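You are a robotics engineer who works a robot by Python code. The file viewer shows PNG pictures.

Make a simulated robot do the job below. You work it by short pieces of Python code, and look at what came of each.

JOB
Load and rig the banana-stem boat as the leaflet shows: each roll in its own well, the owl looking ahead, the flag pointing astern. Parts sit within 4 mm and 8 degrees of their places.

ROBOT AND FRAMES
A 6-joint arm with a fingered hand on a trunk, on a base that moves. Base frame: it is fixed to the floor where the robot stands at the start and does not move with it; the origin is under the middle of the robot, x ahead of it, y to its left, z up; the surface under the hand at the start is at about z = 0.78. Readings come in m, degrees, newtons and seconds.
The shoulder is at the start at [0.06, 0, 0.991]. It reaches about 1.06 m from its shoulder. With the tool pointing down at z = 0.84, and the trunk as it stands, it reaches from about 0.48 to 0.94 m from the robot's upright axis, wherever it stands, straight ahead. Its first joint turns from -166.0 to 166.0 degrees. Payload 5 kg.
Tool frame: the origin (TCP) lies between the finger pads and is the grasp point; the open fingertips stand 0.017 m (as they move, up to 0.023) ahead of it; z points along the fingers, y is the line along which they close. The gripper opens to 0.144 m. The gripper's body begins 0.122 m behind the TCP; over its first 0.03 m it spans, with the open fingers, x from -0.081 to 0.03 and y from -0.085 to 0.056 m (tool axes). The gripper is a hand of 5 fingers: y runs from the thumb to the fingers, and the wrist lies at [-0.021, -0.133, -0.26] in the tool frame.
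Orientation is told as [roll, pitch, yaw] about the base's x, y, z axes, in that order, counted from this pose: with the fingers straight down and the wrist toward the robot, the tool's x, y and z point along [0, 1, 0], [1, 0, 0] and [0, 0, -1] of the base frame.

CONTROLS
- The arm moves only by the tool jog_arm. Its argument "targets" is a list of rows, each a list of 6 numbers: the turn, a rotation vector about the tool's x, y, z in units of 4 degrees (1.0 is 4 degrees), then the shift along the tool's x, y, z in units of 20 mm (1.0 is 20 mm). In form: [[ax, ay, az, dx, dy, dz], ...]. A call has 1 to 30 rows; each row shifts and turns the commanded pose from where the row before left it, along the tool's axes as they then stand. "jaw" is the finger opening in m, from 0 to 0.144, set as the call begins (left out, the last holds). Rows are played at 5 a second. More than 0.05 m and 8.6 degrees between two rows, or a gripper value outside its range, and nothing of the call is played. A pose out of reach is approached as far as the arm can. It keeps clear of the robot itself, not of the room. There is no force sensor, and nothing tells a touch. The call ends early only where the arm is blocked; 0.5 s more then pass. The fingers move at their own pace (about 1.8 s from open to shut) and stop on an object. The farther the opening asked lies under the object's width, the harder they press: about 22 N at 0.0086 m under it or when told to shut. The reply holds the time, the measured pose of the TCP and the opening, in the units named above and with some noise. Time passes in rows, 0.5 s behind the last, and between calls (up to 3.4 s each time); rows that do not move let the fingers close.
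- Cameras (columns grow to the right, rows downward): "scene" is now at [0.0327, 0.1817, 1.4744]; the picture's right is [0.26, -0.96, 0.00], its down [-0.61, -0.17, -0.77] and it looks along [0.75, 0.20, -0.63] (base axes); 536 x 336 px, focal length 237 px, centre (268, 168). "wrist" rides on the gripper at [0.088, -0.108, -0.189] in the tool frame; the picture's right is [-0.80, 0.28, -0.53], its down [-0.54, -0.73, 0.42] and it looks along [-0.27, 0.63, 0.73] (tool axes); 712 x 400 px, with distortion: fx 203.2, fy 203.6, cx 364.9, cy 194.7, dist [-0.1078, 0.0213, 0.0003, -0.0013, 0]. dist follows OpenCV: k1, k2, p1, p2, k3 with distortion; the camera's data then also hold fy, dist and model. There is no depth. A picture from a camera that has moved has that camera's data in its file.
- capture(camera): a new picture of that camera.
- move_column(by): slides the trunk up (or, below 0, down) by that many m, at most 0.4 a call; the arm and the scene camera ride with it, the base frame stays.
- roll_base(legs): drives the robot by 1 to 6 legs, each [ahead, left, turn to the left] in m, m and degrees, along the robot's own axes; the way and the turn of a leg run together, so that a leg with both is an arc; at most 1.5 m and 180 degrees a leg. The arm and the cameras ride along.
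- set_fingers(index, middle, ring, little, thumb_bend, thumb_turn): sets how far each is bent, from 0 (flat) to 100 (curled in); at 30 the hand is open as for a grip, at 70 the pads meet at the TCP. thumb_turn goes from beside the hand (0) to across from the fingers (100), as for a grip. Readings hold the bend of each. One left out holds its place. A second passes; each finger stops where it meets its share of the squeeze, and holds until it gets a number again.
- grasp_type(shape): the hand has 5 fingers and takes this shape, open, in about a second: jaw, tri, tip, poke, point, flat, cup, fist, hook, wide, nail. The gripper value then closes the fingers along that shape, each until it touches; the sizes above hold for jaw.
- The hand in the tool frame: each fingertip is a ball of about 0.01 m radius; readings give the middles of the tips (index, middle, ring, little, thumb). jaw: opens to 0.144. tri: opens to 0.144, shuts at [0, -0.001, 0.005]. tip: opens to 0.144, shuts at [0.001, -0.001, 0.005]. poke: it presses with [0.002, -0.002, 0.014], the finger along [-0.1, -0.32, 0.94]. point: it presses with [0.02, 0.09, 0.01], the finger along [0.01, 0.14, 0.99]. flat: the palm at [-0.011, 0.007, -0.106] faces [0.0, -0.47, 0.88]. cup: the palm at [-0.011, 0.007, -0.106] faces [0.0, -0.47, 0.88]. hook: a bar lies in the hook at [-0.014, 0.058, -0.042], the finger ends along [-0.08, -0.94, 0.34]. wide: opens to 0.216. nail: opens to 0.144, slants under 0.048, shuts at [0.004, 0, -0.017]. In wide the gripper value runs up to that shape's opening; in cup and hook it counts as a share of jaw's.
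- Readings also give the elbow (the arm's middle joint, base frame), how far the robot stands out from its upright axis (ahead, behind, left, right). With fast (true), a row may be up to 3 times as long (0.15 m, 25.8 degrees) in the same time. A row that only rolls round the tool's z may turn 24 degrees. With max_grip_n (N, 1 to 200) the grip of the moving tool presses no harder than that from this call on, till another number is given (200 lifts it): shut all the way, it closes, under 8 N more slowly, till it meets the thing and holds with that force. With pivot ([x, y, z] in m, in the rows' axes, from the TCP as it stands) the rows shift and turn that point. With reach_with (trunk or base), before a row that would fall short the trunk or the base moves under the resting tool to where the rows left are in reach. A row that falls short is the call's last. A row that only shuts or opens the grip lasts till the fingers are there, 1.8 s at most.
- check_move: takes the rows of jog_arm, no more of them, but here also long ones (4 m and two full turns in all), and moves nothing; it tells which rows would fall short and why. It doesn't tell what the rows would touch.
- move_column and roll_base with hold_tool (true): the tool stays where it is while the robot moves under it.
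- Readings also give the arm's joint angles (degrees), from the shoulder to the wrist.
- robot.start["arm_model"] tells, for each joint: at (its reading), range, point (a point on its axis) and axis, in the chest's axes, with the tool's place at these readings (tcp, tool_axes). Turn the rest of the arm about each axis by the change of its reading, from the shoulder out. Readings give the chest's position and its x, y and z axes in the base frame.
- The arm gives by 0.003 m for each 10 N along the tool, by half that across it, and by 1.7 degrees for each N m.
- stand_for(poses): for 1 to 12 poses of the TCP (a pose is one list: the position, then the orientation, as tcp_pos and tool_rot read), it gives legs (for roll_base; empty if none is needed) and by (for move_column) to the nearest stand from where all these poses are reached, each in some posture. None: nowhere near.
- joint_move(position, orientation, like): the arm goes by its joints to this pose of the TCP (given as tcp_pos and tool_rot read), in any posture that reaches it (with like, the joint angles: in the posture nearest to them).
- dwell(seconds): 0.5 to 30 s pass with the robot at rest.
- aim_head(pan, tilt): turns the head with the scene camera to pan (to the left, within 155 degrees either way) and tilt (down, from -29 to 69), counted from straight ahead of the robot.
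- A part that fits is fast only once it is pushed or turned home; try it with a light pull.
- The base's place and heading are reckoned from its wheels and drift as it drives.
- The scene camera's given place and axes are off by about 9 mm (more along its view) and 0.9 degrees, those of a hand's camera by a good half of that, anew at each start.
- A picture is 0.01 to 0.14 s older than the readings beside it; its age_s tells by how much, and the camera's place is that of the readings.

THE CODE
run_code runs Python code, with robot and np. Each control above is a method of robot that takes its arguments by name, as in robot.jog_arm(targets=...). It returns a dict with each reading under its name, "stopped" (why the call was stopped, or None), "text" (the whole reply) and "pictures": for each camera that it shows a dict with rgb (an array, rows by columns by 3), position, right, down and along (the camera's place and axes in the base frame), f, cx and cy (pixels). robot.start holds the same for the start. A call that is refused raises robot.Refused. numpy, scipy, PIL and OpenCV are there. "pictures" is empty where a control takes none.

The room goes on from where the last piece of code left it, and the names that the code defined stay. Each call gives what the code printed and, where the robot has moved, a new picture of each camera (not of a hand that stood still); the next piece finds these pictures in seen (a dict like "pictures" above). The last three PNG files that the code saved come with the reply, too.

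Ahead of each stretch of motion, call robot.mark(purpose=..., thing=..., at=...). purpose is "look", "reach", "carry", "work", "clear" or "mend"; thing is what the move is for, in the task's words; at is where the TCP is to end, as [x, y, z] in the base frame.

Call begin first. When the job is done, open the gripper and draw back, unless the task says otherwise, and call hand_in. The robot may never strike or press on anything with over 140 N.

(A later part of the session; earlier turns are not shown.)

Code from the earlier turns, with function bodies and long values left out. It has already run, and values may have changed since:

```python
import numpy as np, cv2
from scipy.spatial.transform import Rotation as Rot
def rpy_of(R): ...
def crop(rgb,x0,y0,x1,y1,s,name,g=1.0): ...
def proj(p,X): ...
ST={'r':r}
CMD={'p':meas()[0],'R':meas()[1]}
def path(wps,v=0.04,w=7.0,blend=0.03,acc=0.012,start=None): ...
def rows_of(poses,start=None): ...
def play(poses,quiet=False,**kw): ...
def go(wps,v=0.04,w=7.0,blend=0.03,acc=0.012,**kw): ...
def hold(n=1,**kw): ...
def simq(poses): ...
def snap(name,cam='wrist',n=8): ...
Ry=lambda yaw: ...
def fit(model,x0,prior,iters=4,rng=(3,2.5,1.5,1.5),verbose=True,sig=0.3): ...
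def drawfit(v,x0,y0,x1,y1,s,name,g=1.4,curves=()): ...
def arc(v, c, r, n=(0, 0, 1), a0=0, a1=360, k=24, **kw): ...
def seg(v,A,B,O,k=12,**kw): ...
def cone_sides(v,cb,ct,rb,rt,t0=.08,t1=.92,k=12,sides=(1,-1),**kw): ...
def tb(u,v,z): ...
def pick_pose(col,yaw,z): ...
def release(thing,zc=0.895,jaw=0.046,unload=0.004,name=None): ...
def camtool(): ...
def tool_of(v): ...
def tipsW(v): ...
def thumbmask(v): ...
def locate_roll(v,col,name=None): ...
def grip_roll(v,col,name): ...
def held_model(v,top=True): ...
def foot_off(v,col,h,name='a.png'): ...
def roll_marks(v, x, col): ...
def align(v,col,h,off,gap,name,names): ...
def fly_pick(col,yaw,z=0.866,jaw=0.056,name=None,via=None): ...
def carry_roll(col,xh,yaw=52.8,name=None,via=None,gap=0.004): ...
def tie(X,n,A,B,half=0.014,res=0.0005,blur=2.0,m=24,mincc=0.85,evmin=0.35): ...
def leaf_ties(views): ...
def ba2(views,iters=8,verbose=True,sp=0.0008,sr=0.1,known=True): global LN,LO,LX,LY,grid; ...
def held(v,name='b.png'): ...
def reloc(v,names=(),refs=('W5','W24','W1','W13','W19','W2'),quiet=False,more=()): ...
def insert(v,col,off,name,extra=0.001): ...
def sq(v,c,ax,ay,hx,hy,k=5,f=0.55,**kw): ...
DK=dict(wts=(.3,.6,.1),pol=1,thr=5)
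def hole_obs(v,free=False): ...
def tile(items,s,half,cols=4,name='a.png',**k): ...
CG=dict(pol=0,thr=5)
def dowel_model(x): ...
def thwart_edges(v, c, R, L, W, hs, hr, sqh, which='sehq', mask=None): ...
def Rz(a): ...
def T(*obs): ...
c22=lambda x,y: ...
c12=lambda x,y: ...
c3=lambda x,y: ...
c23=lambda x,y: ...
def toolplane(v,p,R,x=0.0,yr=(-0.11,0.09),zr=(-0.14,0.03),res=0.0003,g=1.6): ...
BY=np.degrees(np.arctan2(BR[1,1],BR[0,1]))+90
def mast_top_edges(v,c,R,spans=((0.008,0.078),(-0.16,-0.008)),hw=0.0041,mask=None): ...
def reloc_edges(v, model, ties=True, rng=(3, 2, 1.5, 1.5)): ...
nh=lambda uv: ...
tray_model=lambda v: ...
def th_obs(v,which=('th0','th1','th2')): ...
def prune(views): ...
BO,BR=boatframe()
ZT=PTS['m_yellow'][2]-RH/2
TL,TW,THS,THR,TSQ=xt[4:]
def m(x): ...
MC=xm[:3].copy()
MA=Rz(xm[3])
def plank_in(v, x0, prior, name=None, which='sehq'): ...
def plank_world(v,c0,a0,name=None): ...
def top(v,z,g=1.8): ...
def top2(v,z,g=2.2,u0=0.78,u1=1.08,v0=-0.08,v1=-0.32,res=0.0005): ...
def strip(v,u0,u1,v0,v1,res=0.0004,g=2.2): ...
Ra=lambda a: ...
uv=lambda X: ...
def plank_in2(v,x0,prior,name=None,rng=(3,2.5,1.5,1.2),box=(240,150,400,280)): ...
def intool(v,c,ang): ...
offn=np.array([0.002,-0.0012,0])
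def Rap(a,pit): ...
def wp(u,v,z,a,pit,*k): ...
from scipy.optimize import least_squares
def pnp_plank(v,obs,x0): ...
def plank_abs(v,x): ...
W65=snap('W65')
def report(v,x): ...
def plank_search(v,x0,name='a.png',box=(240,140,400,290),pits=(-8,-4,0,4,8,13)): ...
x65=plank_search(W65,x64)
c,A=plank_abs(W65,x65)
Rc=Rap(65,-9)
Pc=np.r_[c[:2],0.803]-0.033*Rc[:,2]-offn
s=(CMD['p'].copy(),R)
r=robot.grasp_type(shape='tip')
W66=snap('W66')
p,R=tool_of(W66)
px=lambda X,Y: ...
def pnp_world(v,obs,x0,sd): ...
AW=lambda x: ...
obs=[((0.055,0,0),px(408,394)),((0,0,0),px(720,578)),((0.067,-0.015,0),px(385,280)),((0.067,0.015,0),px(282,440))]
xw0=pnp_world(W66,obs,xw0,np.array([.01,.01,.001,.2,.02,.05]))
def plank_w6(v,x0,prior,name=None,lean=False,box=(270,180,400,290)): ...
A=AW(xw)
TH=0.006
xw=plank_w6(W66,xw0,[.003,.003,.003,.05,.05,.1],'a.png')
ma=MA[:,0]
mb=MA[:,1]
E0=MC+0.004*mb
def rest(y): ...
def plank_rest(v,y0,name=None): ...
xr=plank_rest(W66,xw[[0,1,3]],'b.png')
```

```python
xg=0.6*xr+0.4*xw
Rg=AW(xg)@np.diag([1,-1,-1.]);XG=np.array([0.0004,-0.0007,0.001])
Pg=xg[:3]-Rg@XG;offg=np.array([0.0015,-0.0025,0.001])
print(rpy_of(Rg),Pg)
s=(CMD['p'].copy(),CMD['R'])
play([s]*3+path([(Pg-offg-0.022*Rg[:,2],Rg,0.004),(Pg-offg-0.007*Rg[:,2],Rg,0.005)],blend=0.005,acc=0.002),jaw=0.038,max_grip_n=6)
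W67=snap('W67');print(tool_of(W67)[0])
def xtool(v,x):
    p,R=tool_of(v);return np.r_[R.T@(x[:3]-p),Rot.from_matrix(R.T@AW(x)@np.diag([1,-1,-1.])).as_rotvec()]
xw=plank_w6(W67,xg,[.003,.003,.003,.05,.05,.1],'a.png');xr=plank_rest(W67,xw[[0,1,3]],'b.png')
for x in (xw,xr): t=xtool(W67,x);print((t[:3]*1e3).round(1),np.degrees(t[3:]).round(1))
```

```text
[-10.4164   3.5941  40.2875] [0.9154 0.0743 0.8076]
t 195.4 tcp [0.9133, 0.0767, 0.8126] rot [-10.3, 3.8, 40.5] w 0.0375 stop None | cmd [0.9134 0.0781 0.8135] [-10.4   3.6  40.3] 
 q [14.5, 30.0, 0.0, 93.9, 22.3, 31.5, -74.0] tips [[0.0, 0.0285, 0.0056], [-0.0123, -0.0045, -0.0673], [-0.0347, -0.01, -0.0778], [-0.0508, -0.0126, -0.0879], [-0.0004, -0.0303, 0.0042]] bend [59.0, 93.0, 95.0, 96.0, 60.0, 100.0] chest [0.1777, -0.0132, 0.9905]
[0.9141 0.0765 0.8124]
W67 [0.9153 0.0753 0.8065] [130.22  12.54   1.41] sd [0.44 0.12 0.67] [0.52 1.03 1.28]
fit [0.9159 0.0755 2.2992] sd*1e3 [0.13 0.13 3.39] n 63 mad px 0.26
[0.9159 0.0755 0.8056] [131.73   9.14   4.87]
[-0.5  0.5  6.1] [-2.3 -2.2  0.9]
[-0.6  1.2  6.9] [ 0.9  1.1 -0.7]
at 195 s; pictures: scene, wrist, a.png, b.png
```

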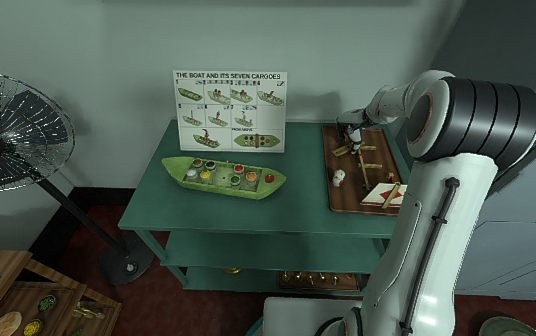

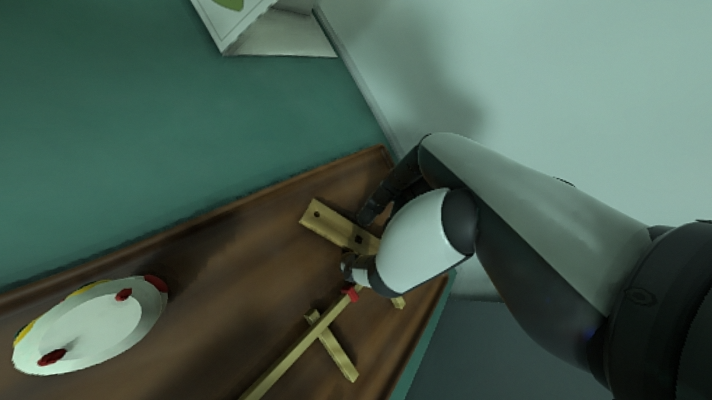

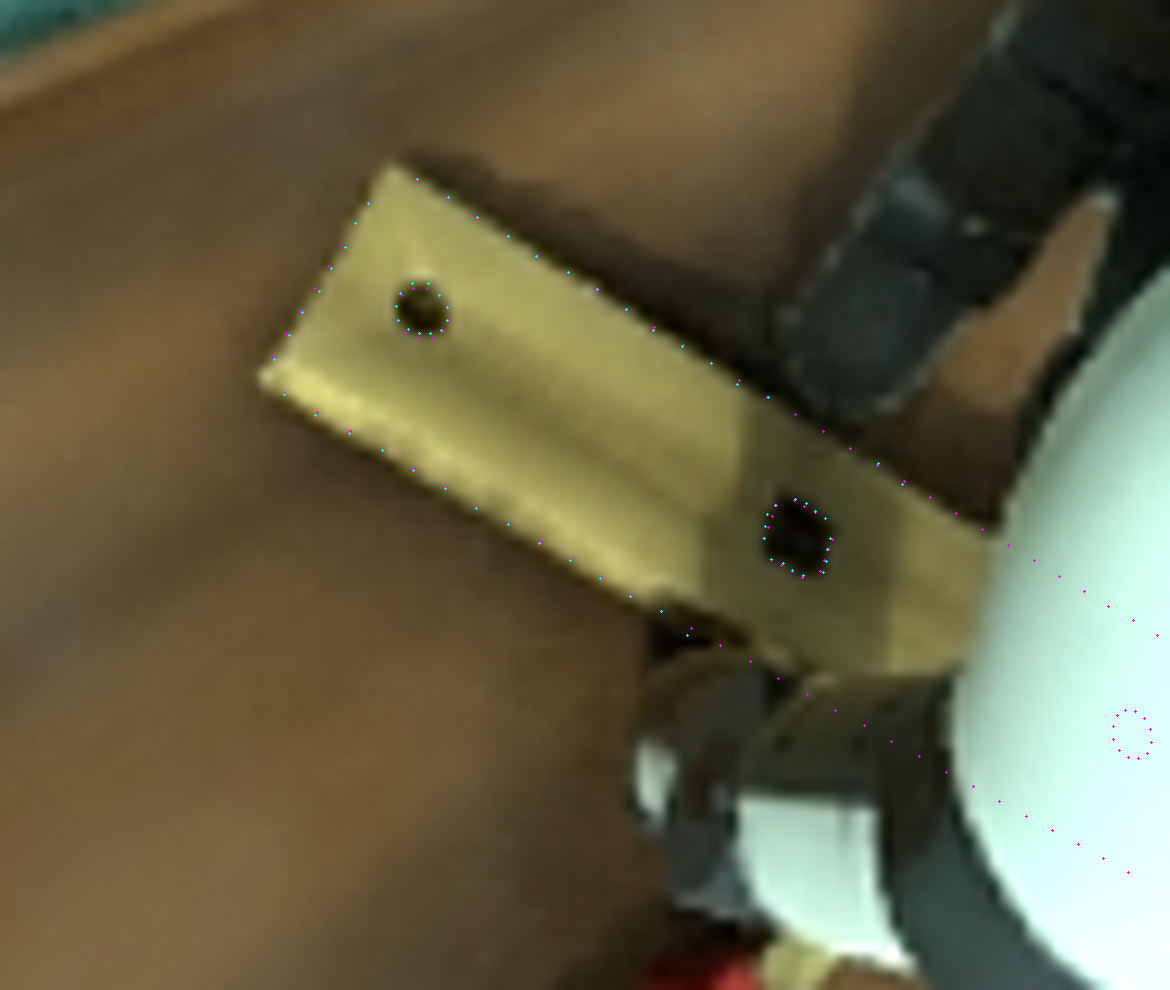

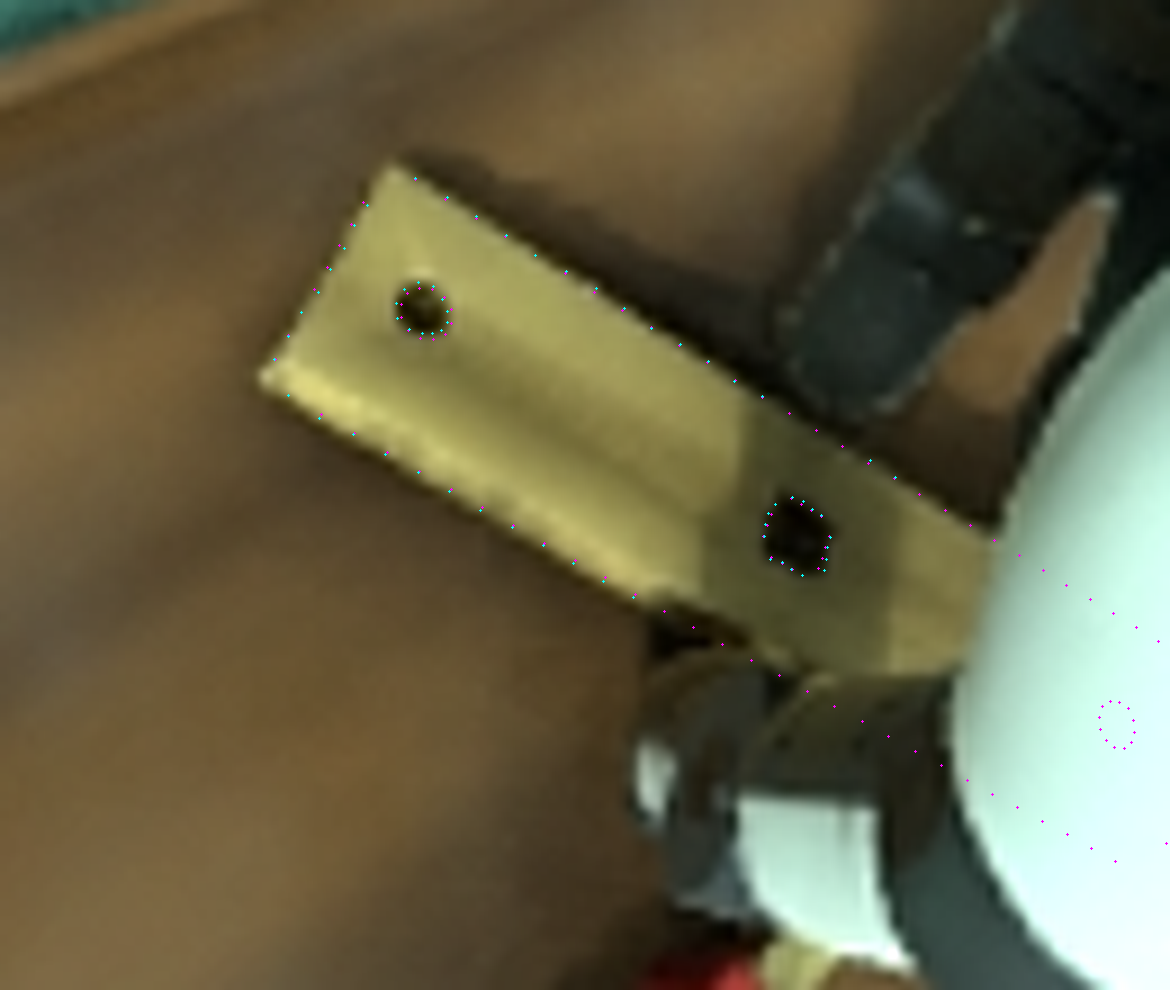

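```python
R=CMD['R'];P=CMD['p']+R@np.array([-0.0008,0.0015,0.0055])
play([(CMD['p']+(P-CMD['p'])*k,R) for k in (0.4,0.8,1.0)],quiet=True)
hold(6,jaw=0.0,max_grip_n=6)
W68=snap('W68');print(tool_of(W68)[0])
xw=plank_w6(W68,xg,[.003,.003,.003,.05,.05,.1],'a.png');x68=xtool(W68,xw);print((x68[:3]*1e3).round(1),np.degrees(x68[3:]).round(1))
```

```text
t 198.5 tcp [0.9155, 0.0772, 0.8086] rot [-10.3, 3.8, 40.5] w 0.0266 stop None | cmd [0.9155 0.0775 0.8081] [-10.4   3.6  40.3] 
 q [14.5, 30.7, 0.0, 93.5, 22.7, 31.2, -74.3] tips [[0.0013, 0.0225, 0.0054], [-0.0117, -0.0037, -0.0842], [-0.0365, -0.0067, -0.0925], [-0.0518, -0.007, -0.1], [-0.0005, -0.0248, 0.0039]] bend [62.0, 100.0, 100.0, 100.0, 63.0, 100.0] chest [0.1777, -0.0131, 0.9906]
[0.9166 0.0763 0.8058]
W68 [0.9167 0.0782 0.805 ] [131.52  12.3    1.83] sd [0.5  0.16 0.73] [0.64 1.39 1.72]
[1.5 1.4 0.4] [-2.1 -1.9 -0.3]
at 199 s; pictures: scene, wrist, a.png
```

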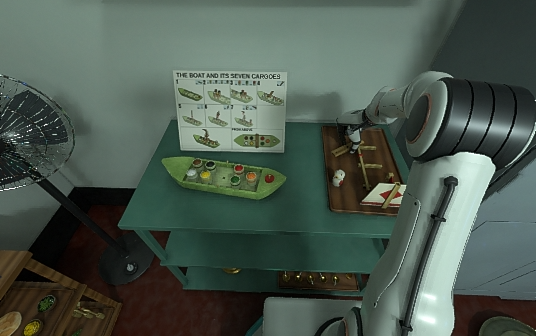

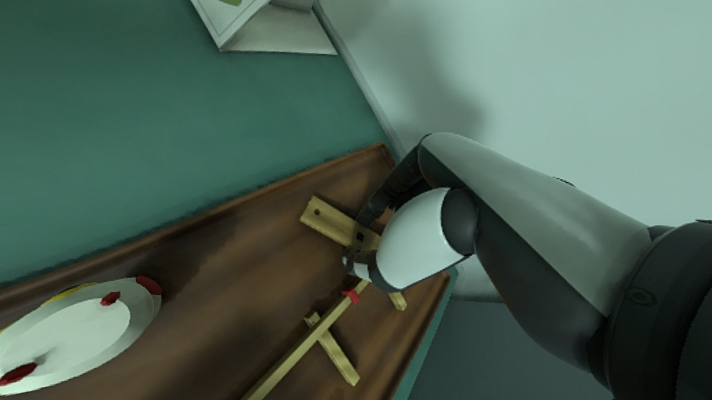

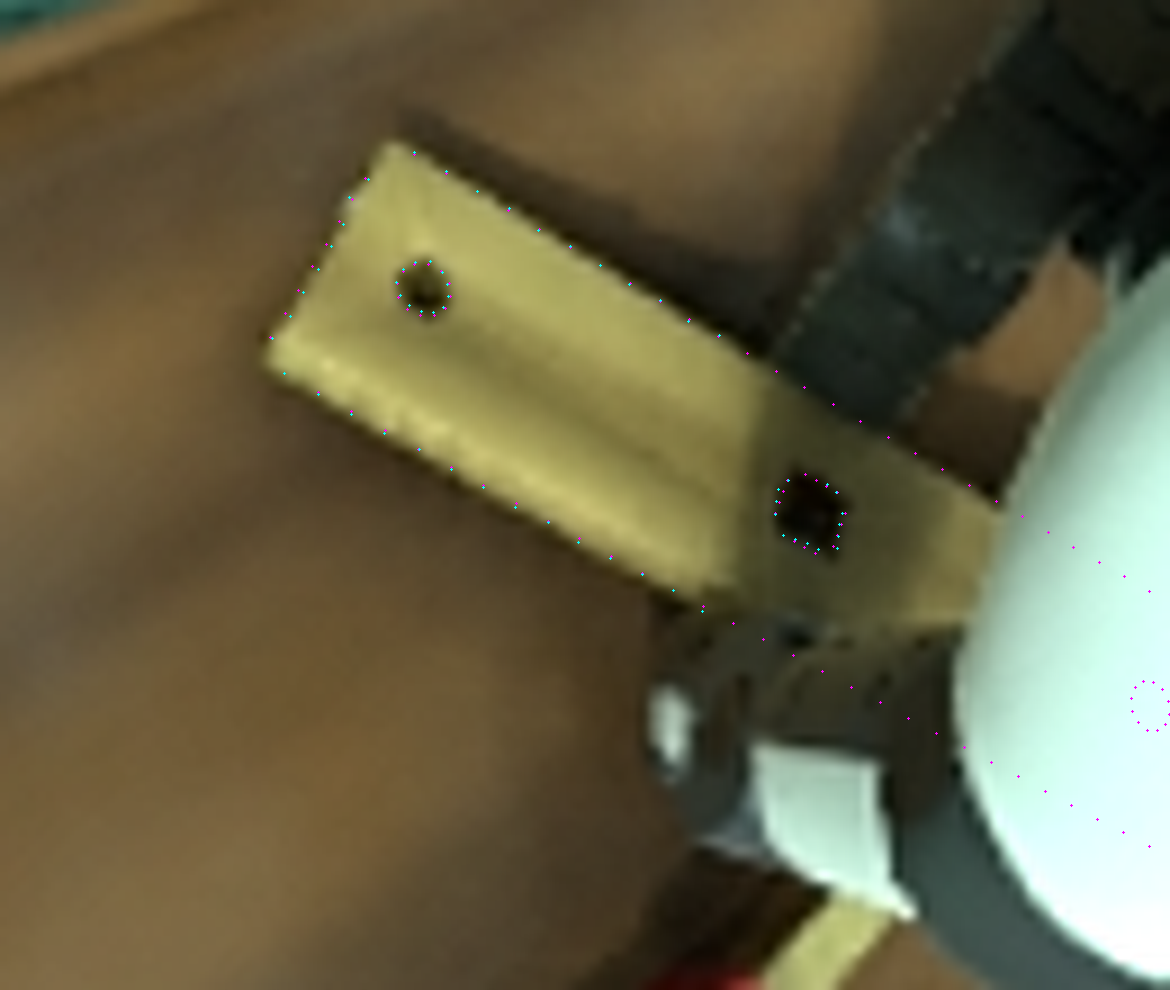

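```python
robot.mark(purpose="carry",thing="cross-plank (thwart)",at=[float(BO[0]),float(BO[1]),0.835])
p=CMD['p'].copy();R=CMD['R']
go([(p+[0,0,0.014],R,0.006),(p+[-0.002,0.002,0.036],Ry(44),0.012)],w=4,blend=0.008,acc=0.003)
W69=snap('W69');print(tool_of(W69)[0])
x69=plank_in(W69,x68,[0.003,0.003,0.002,0.05,0.08,0.08],'a.png')
```

```text
t 201.9 tcp [0.9143, 0.0771, 0.8442] rot [-0.2, 0.0, 43.8] w 0.026 stop None | cmd [0.9135 0.0795 0.8441] [ 0.  0. 44.] 
 q [19.5, 31.9, 0.0, 87.2, 28.9, 48.4, -86.9] tips [[0.0013, 0.0225, 0.0054], [-0.0117, -0.0037, -0.0842], [-0.0365, -0.0067, -0.0925], [-0.0518, -0.007, -0.1], [-0.0005, -0.0248, 0.0039]] bend [62.0, 100.0, 100.0, 100.0, 63.0, 100.0] chest [0.1777, -0.0132, 0.9906]
[0.916  0.0774 0.8428]
W69 plank in tool [1.54 1.71 0.67] [-0.52 -0.22 -1.29] sd [0.17 0.34 0.61] [1.28 1.   0.55]
at 202 s; pictures: scene, wrist, a.png
```

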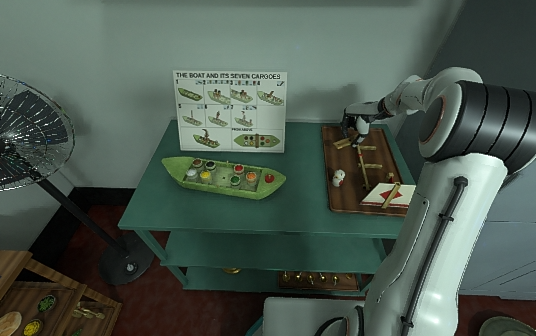

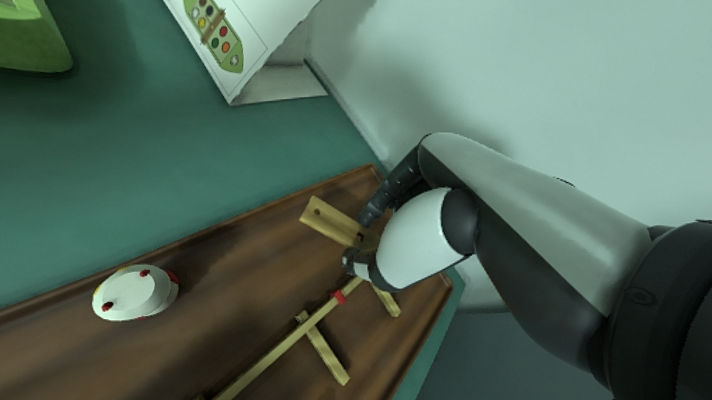

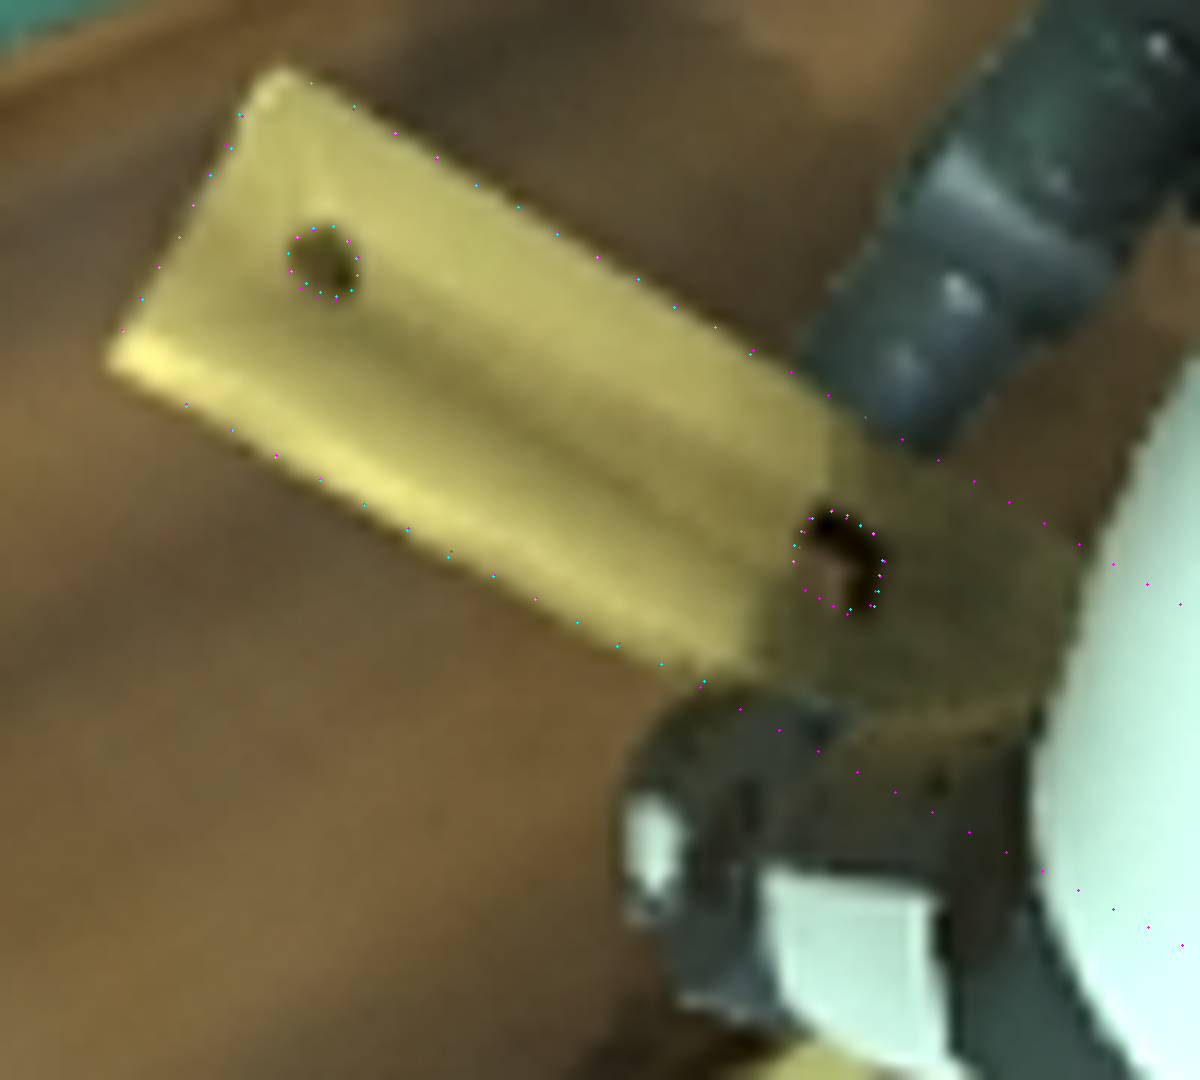

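```python
Rb=Ry(BY-1.2);offb=np.array([0.0015,-0.0025,0])
Pb=np.r_[BO[:2],0.88]-Rb@np.r_[x69[:2],0]-offb
wps=[(tb(0.83,-0.135,0.90),Ry(58)),(tb(0.745,0.06,0.91),Ry(85)),(Pb+[0,0,0.02],Rb),(Pb,Rb,0.008)]
ps=path(wps,v=0.036,w=6,blend=0.05,acc=0.007);print(len(ps),simq(ps)[::4].round(0))
print(robot.check_move(targets=rows_of(ps))['text'].split('\n')[0])
play(ps)
W70=snap('W70');reloc(W70);S70=snap('S70','scene',16);print(tool_of(W70)[0],rpy_of(tool_of(W70)[1]))
x70=plank_in(W70,x69,[0.003,0.003,0.002,0.05,0.08,0.08],'a.png')
crop(W70['rgbf'],260,160,420,320,8,'b.png',1.3)
u=proj(S70,BO+[0,0,0.05])[0].astype(int);crop(S70['rgbf'],u[0]-40,u[1]-40,u[0]+40,u[1]+40,12,'c.png',1.3)
```

```text
22 [[  19.   31.   88.   29.   49.  -87.    0.]
 [  18.   22.   95.   27.   58.  -98.    0.]
 [   8.   14.  104.   26.   63. -107.    0.]
 [  -7.   13.  106.   26.   62. -106.    0.]
 [ -20.   18.   99.   27.   58.  -98.    0.]
 [ -23.   21.   97.   28.   56.  -97.    0.]]
every row is in reach
t 207.2 tcp [0.619, 0.4806, 0.8805] rot [-0.2, 0.1, 95.9] w 0.0267 stop None | cmd [0.6176 0.4799 0.88  ] [ 0.   0.  96.2] 
 q [-23.2, 21.3, 0.0, 97.5, 28.4, 55.2, -97.3] tips [[0.0013, 0.0225, 0.0054], [-0.0117, -0.0037, -0.0842], [-0.0365, -0.0067, -0.0925], [-0.0518, -0.007, -0.1], [0.0012, -0.0241, 0.004]] bend [62.0, 100.0, 100.0, 100.0, 63.0, 100.0] chest [0.1765, -0.0115, 0.9903]
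W70 ties 23 med 0.14 rot [ 0.03  0.01 -0.03] shift [-0.1 -0.3  0.3] well res 
[0.6212 0.4808 0.8804] [-0.104  -0.098  95.9317]
W70 plank in tool [2.53 1.26 0.09] [ 2.23  4.15 -0.86] sd [0.19 0.62 0.79] [1.34 0.84 0.59]
at 207 s; pictures: scene, wrist, a.png, b.png, c.png
```

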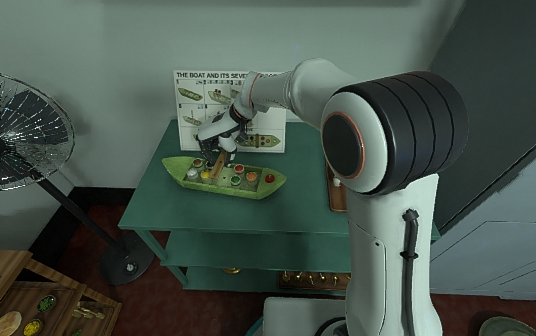

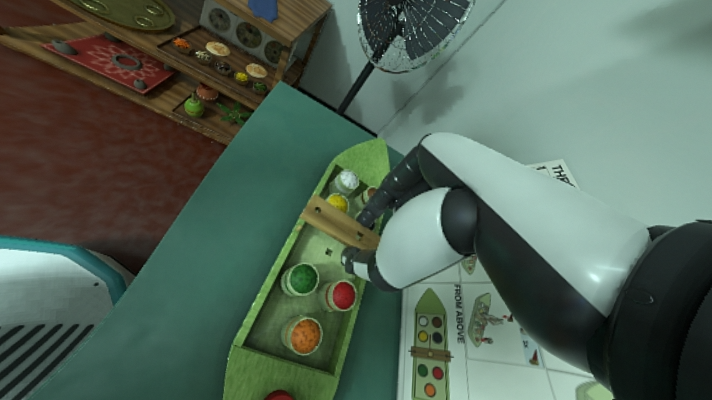

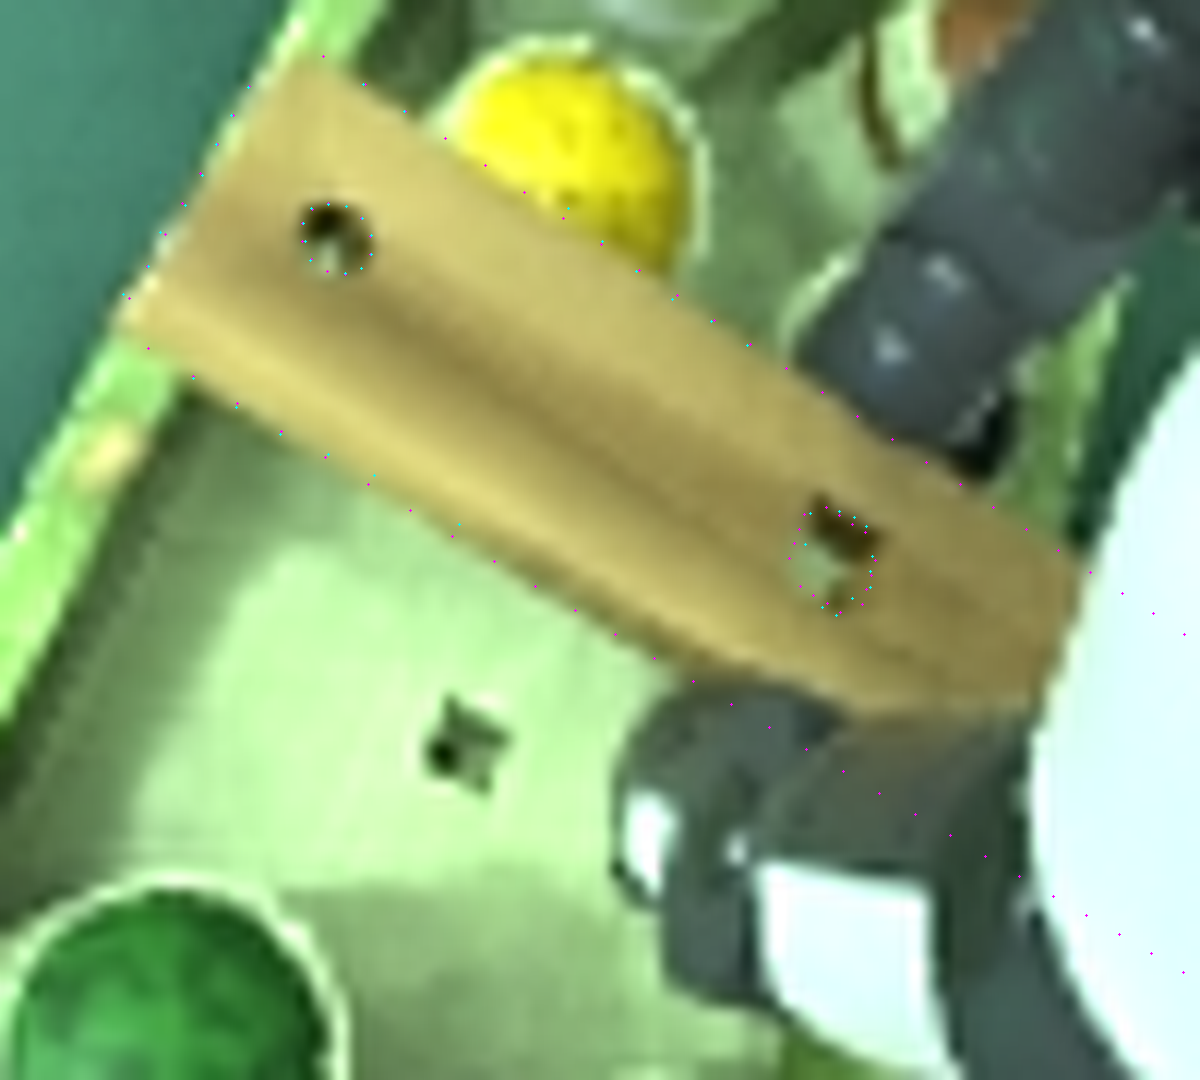

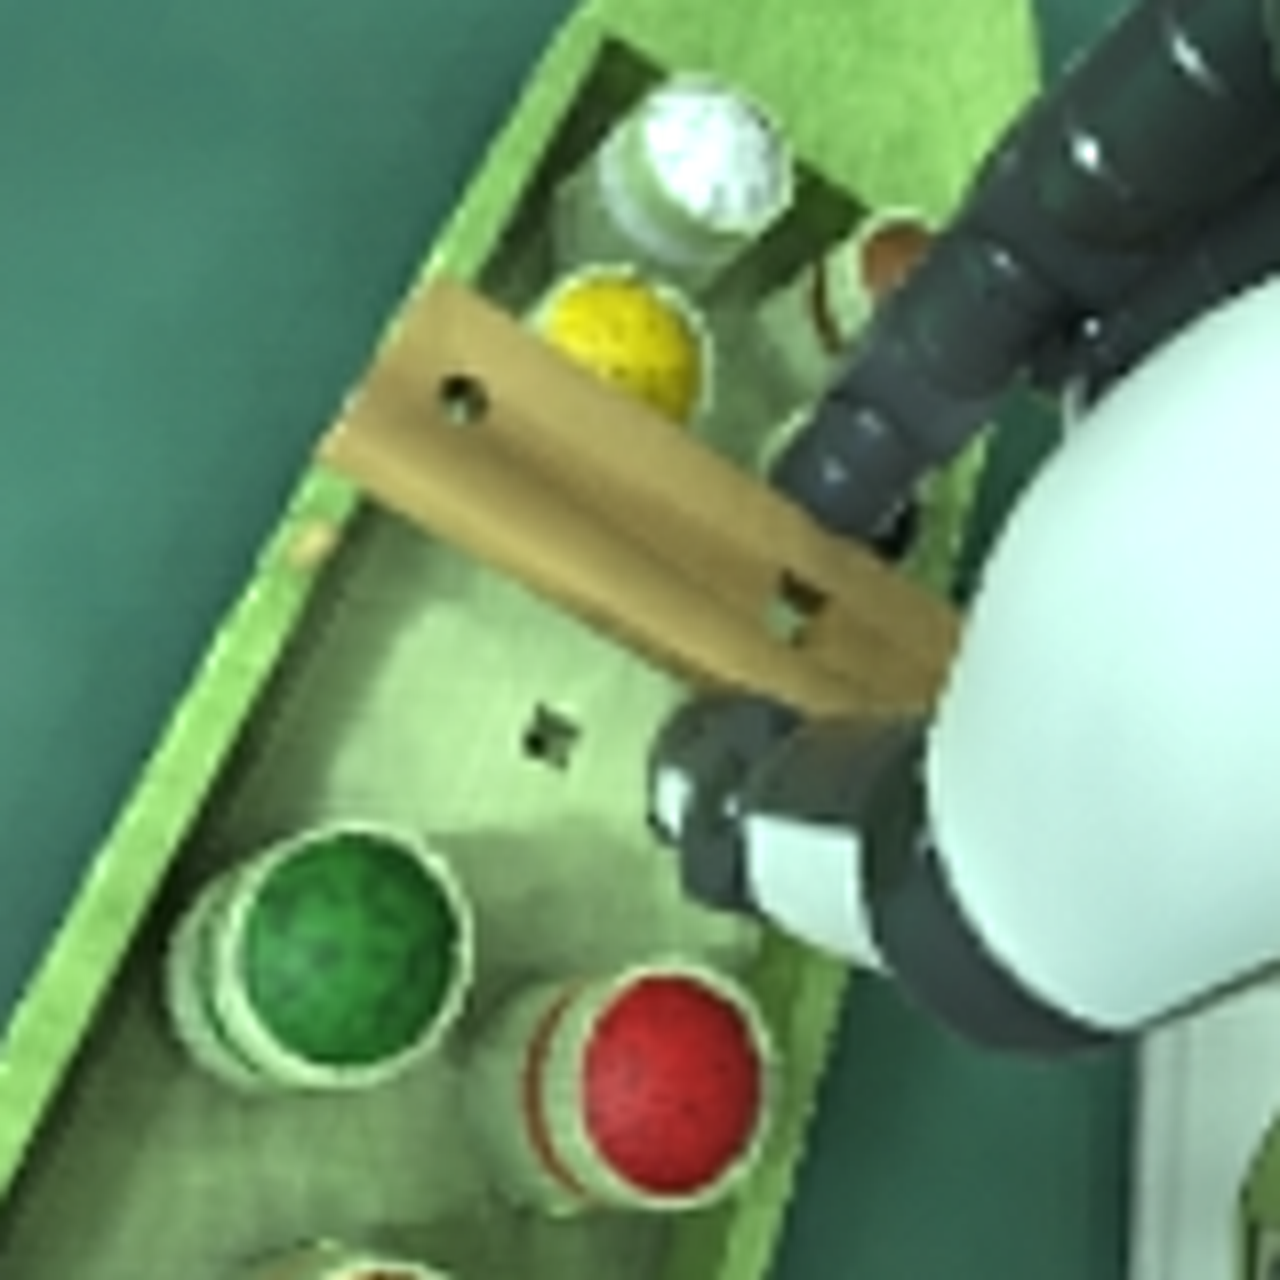

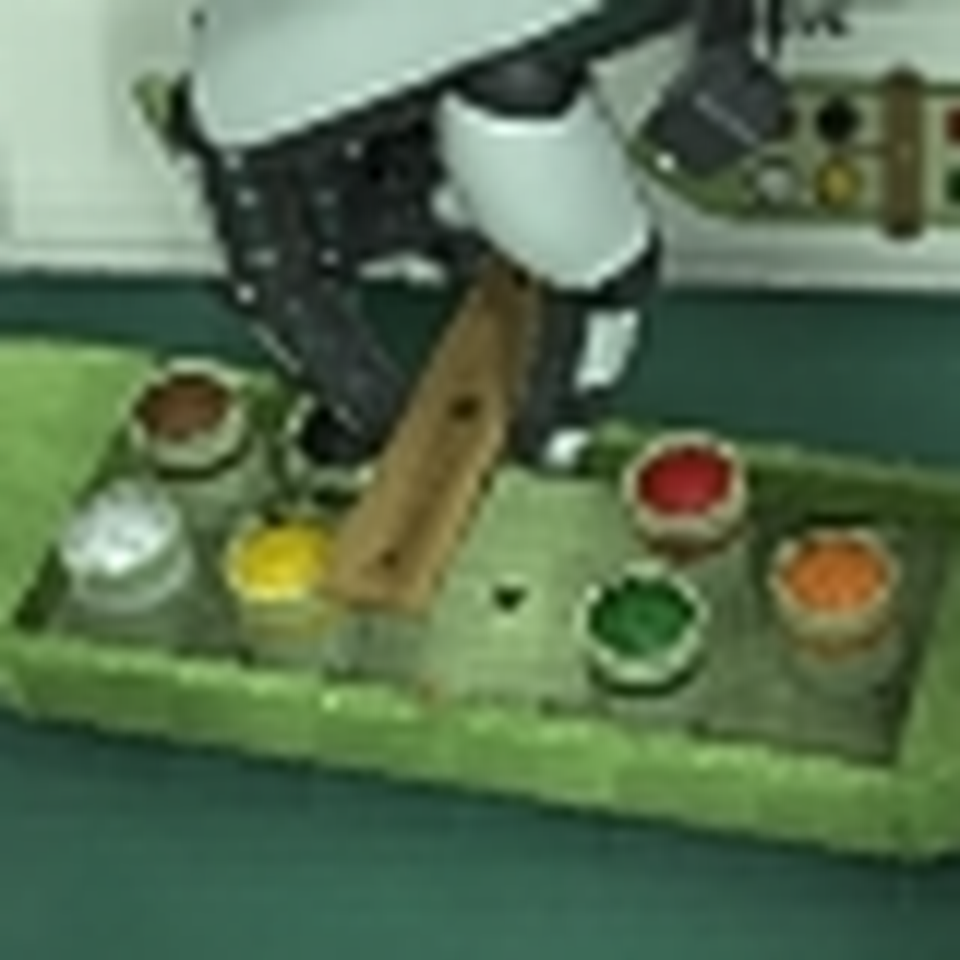

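```python
reloc(W70,more=[hole_obs(W70)]);reloc(S70,more=[hole_obs(S70)])
RG={'wts':(1,-0.85,-0.1),'pol':-1,'thr':3}
def thw2(v,c,R,mask,scene=False):
    a,b,n=R.T;out=[];w=v['position']-c;kw=dict(mask=mask)
    for s in (1,-1):
        dz=-TH*n*(s*(w@b)>TW);out.append(seg(v,c+s*TW*b-.95*TL*a+dz,c+s*TW*b+.95*TL*a+dz,s*b,40,o=RG,**kw))
        dz=-TH*n*(s*(w@a)>TL);out.append(seg(v,c+s*TL*a-.8*TW*b+dz,c+s*TL*a+.8*TW*b+dz,s*a,8,o=RG,**kw))
    if not scene:
        out.append(arc(v,c+0.055*a,THR,n,100,260,8,o=DK,**kw))
        out+=[m for m in sq(v,c,a,b,TSQ,TSQ,4,o=DK,**kw) if m['O'][0]@w<0]
    return out
# x in the boat's frame: middle of the top (bow, port, up from deck), then turns about bow, port, up axes
A0=np.c_[-BR[:,1],BR[:,0],BR[:,2]]
def PB(x): return BO+BR@x[:3],Rot.from_rotvec(BR@x[3:]).as_matrix()@A0
def tob(c,A): return np.r_[BR.T@(c-BO),BR.T@Rot.from_matrix(A@A0.T).as_rotvec()]
def wmask(v):
    mk=thumbmask(v);iu=proj(v,tipsW(v)[0])[0];return lambda uv:mk(uv)&(uv[:,0]<376)
def smask(v,w):
    return lambda uv:uv[:,1]>proj(v,tool_of(w)[0]+0.035*BR[:,1])[0][1]
def plank_boat(W,S,x0,prior=(.002,.002,.002,.05,.05,.05),names=('a.png','c.png')):
    m=lambda x:thw2(W,*PB(x),wmask(W))+(thw2(S,*PB(x),smask(S,W),True) if S is not None else [])
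    x=fit(m,x0,prior,rng=(3,2.5,2,1.5),verbose=False)
    c,A=PB(x);print('plank',(x[:3]*1e3).round(2),np.degrees(x[3:]).round(2),'sd',(fit.sd[:3]*1e3).round(2),np.degrees(fit.sd[3:]).round(2))
    print(' holes (underside) stb',(BR.T@(c+A@[0.055,0,-TH]-BO)*1e3).round(2),'port',(BR.T@(c+A@[-0.055,0,-TH]-BO)*1e3).round(2))
    if names:
        drawfit(W,290,190,390,280,11,names[0],g=1.2)
        if S is not None: u=proj(S,c)[0].astype(int);drawfit(S,u[0]-25,u[1]-25,u[0]+25,u[1]+25,18,names[1],g=1.3)
    return x
xb0=tob(*plank_abs(W70,x70));print(xb0)
xb=plank_boat(W70,None,xb0,names=None);xb=plank_boat(W70,S70,xb0)
print('dowel check');xd=fit(lambda x:cone_sides(W70,BO+BR@np.r_[x,0.016],BO+BR@np.r_[x,0.0306],.0025,.0025,.25,.9,5,o=CG)+[arc(W70,BO+BR@np.r_[x,0.0306],.0025,(0,0,1),135,225,4,o=CG)],[0,-0.0551],[.002,.002])
drawfit(W70,285,215,315,240,24,'b.png',g=1.0)
```

```text
W70 ties 24 med 0.11 rot [ 0.03  0.01 -0.02] shift [ 0.4 -0.1 -0.2] well res 
S70 ties 70 med 0.06 rot [-0.    0.02 -0.06] shift [ 0.4  0.8 -0.1] well res 
[-0.0027  0.0021  0.0775 -0.0712 -0.0364 -0.0106]
plank [-3.58  2.48 76.49] [-2.42 -0.15 -1.02] sd [0.47 0.2  0.91] [0.96 1.17 0.58]
 holes (underside) stb [ -4.54 -52.71  72.82] port [-2.58 57.17 68.18]
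plank [-4.13  2.61 75.65] [-2.19 -0.01 -1.03] sd [0.35 0.15 0.66] [0.62 0.88 0.37]
 holes (underside) stb [ -5.12 -52.57  71.76] port [-3.15 57.34 67.55]
dowel check
fit [ 0.0015 -0.0547] sd*1e3 [0.37 0.26] n 12 mad px 0.41
at 207 s; pictures: a.png, c.png, b.png
```

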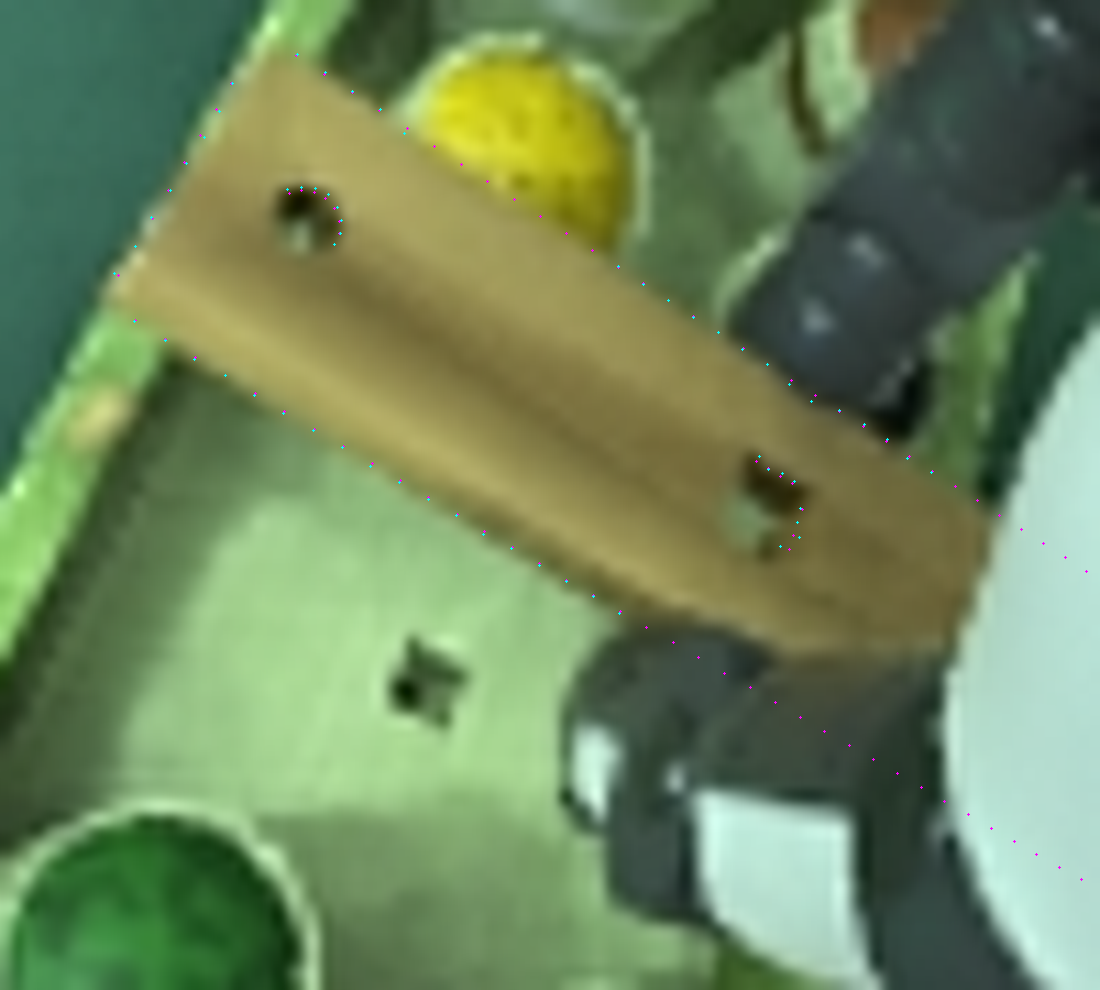

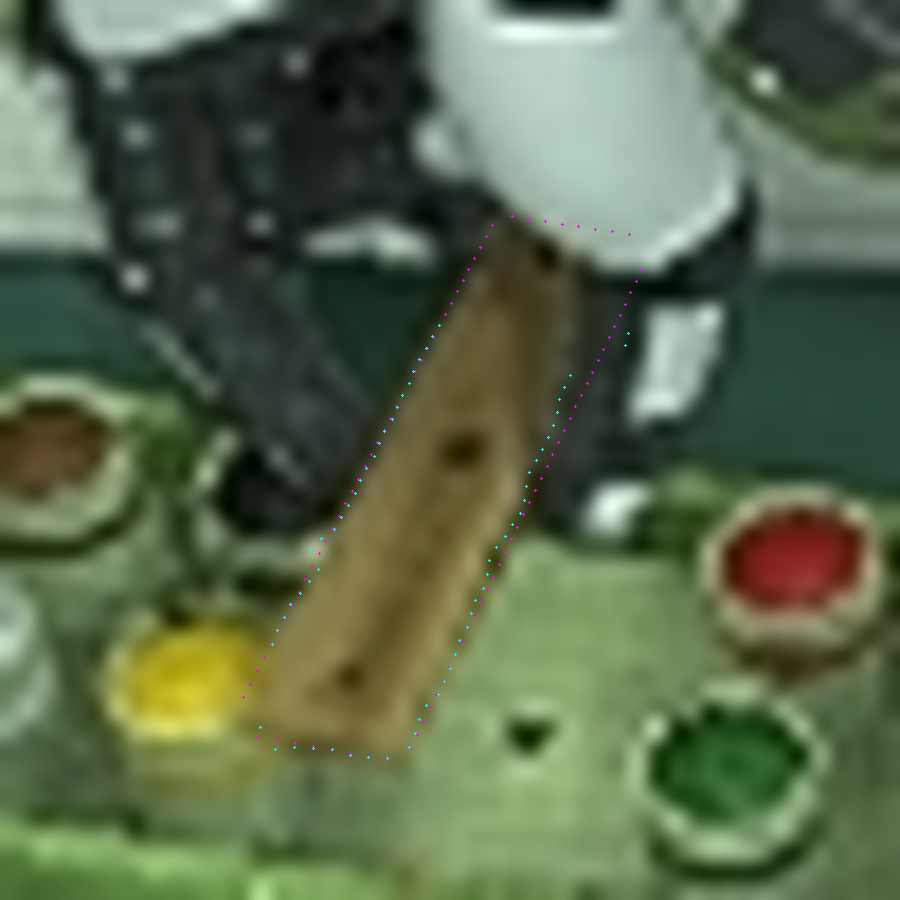

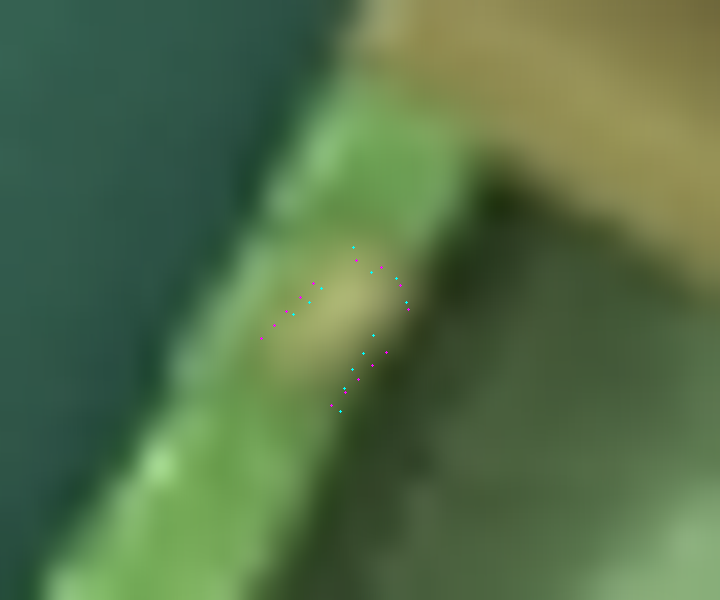

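```python
def moveb(x,xt):
    """command pose that takes the held part from boat pose x to xt"""
    c,A=PB(x);ct,At=PB(xt);D=At@A.T
    return CMD['p']+(ct-c)+(D-np.eye(3))@(tool_of(LASTW[0])[0]-c),D@CMD['R']
LASTW=[W70]
xe=np.r_[-0.0032,0.0025,0.0772,np.radians([-2.4,0,-0.9])]
P,R=moveb(xe,np.r_[0,0,0.041,np.radians([1.0,0,0])])
go([(P+[0,0,0.016],R,0.012),(P,R,0.005)],w=3,blend=0.008,acc=0.003)
W71=snap('W71');reloc(W71);S71=snap('S71','scene',16);reloc(S71);print(tool_of(W71)[0],rpy_of(tool_of(W71)[1]))
def carryover(Wa,Wb,x):
    c,A=PB(x);p,R=tool_of(Wa);p2,R2=tool_of(Wb);return tob(p2+R2@R.T@(c-p),R2@R.T@A)
x0=carryover(W70,W71,xe);print('expected',(x0[:3]*1e3).round(2),np.degrees(x0[3:]).round(2))
xb=plank_boat(W71,None,x0,names=None);xb=plank_boat(W71,S71,x0)
```

```text
t 209.7 tcp [0.6159, 0.4761, 0.8456] rot [-3.4, 0.0, 96.7] w 0.0273 stop None | cmd [0.6155 0.4765 0.8439] [-3.4 -0.  97.1] 
 q [-23.8, 21.5, 0.0, 102.7, 34.2, 47.7, -102.5] tips [[0.0013, 0.0225, 0.0054], [-0.0117, -0.0037, -0.0842], [-0.0365, -0.0067, -0.0925], [-0.0518, -0.007, -0.1], [0.0012, -0.0241, 0.004]] bend [62.0, 100.0, 100.0, 100.0, 63.0, 100.0] chest [0.1765, -0.0114, 0.9903]
W71 ties 20 med 0.12 rot [-0.01  0.   -0.04] shift [ 0.8 -0.4 -0.6] well res 
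S71 ties 93 med 0.05 rot [-0.01 -0.01 -0.02] shift [ 0.2  0.1 -0.2] well res 
[0.6184 0.4768 0.8443] [-3.3789 -0.0201 96.7369]
expected [ 0.52 -1.31 41.43] [ 0.88 -0.13 -0.11]
plank [ 0.87 -1.3  42.26] [ 1.14 -1.88  0.08] sd [0.42 0.23 0.79] [0.96 1.04 0.6 ]
 holes (underside) stb [  1.17 -56.17  35.18] port [ 0.97 53.81 37.36]
plank [ 0.77 -1.33 42.22] [ 0.98 -2.28  0.29] sd [0.34 0.19 0.64] [0.76 0.85 0.47]
 holes (underside) stb [  1.31 -56.22  35.3 ] port [ 0.72 53.76 37.16]
at 210 s; pictures: scene, wrist, a.png, c.png
```

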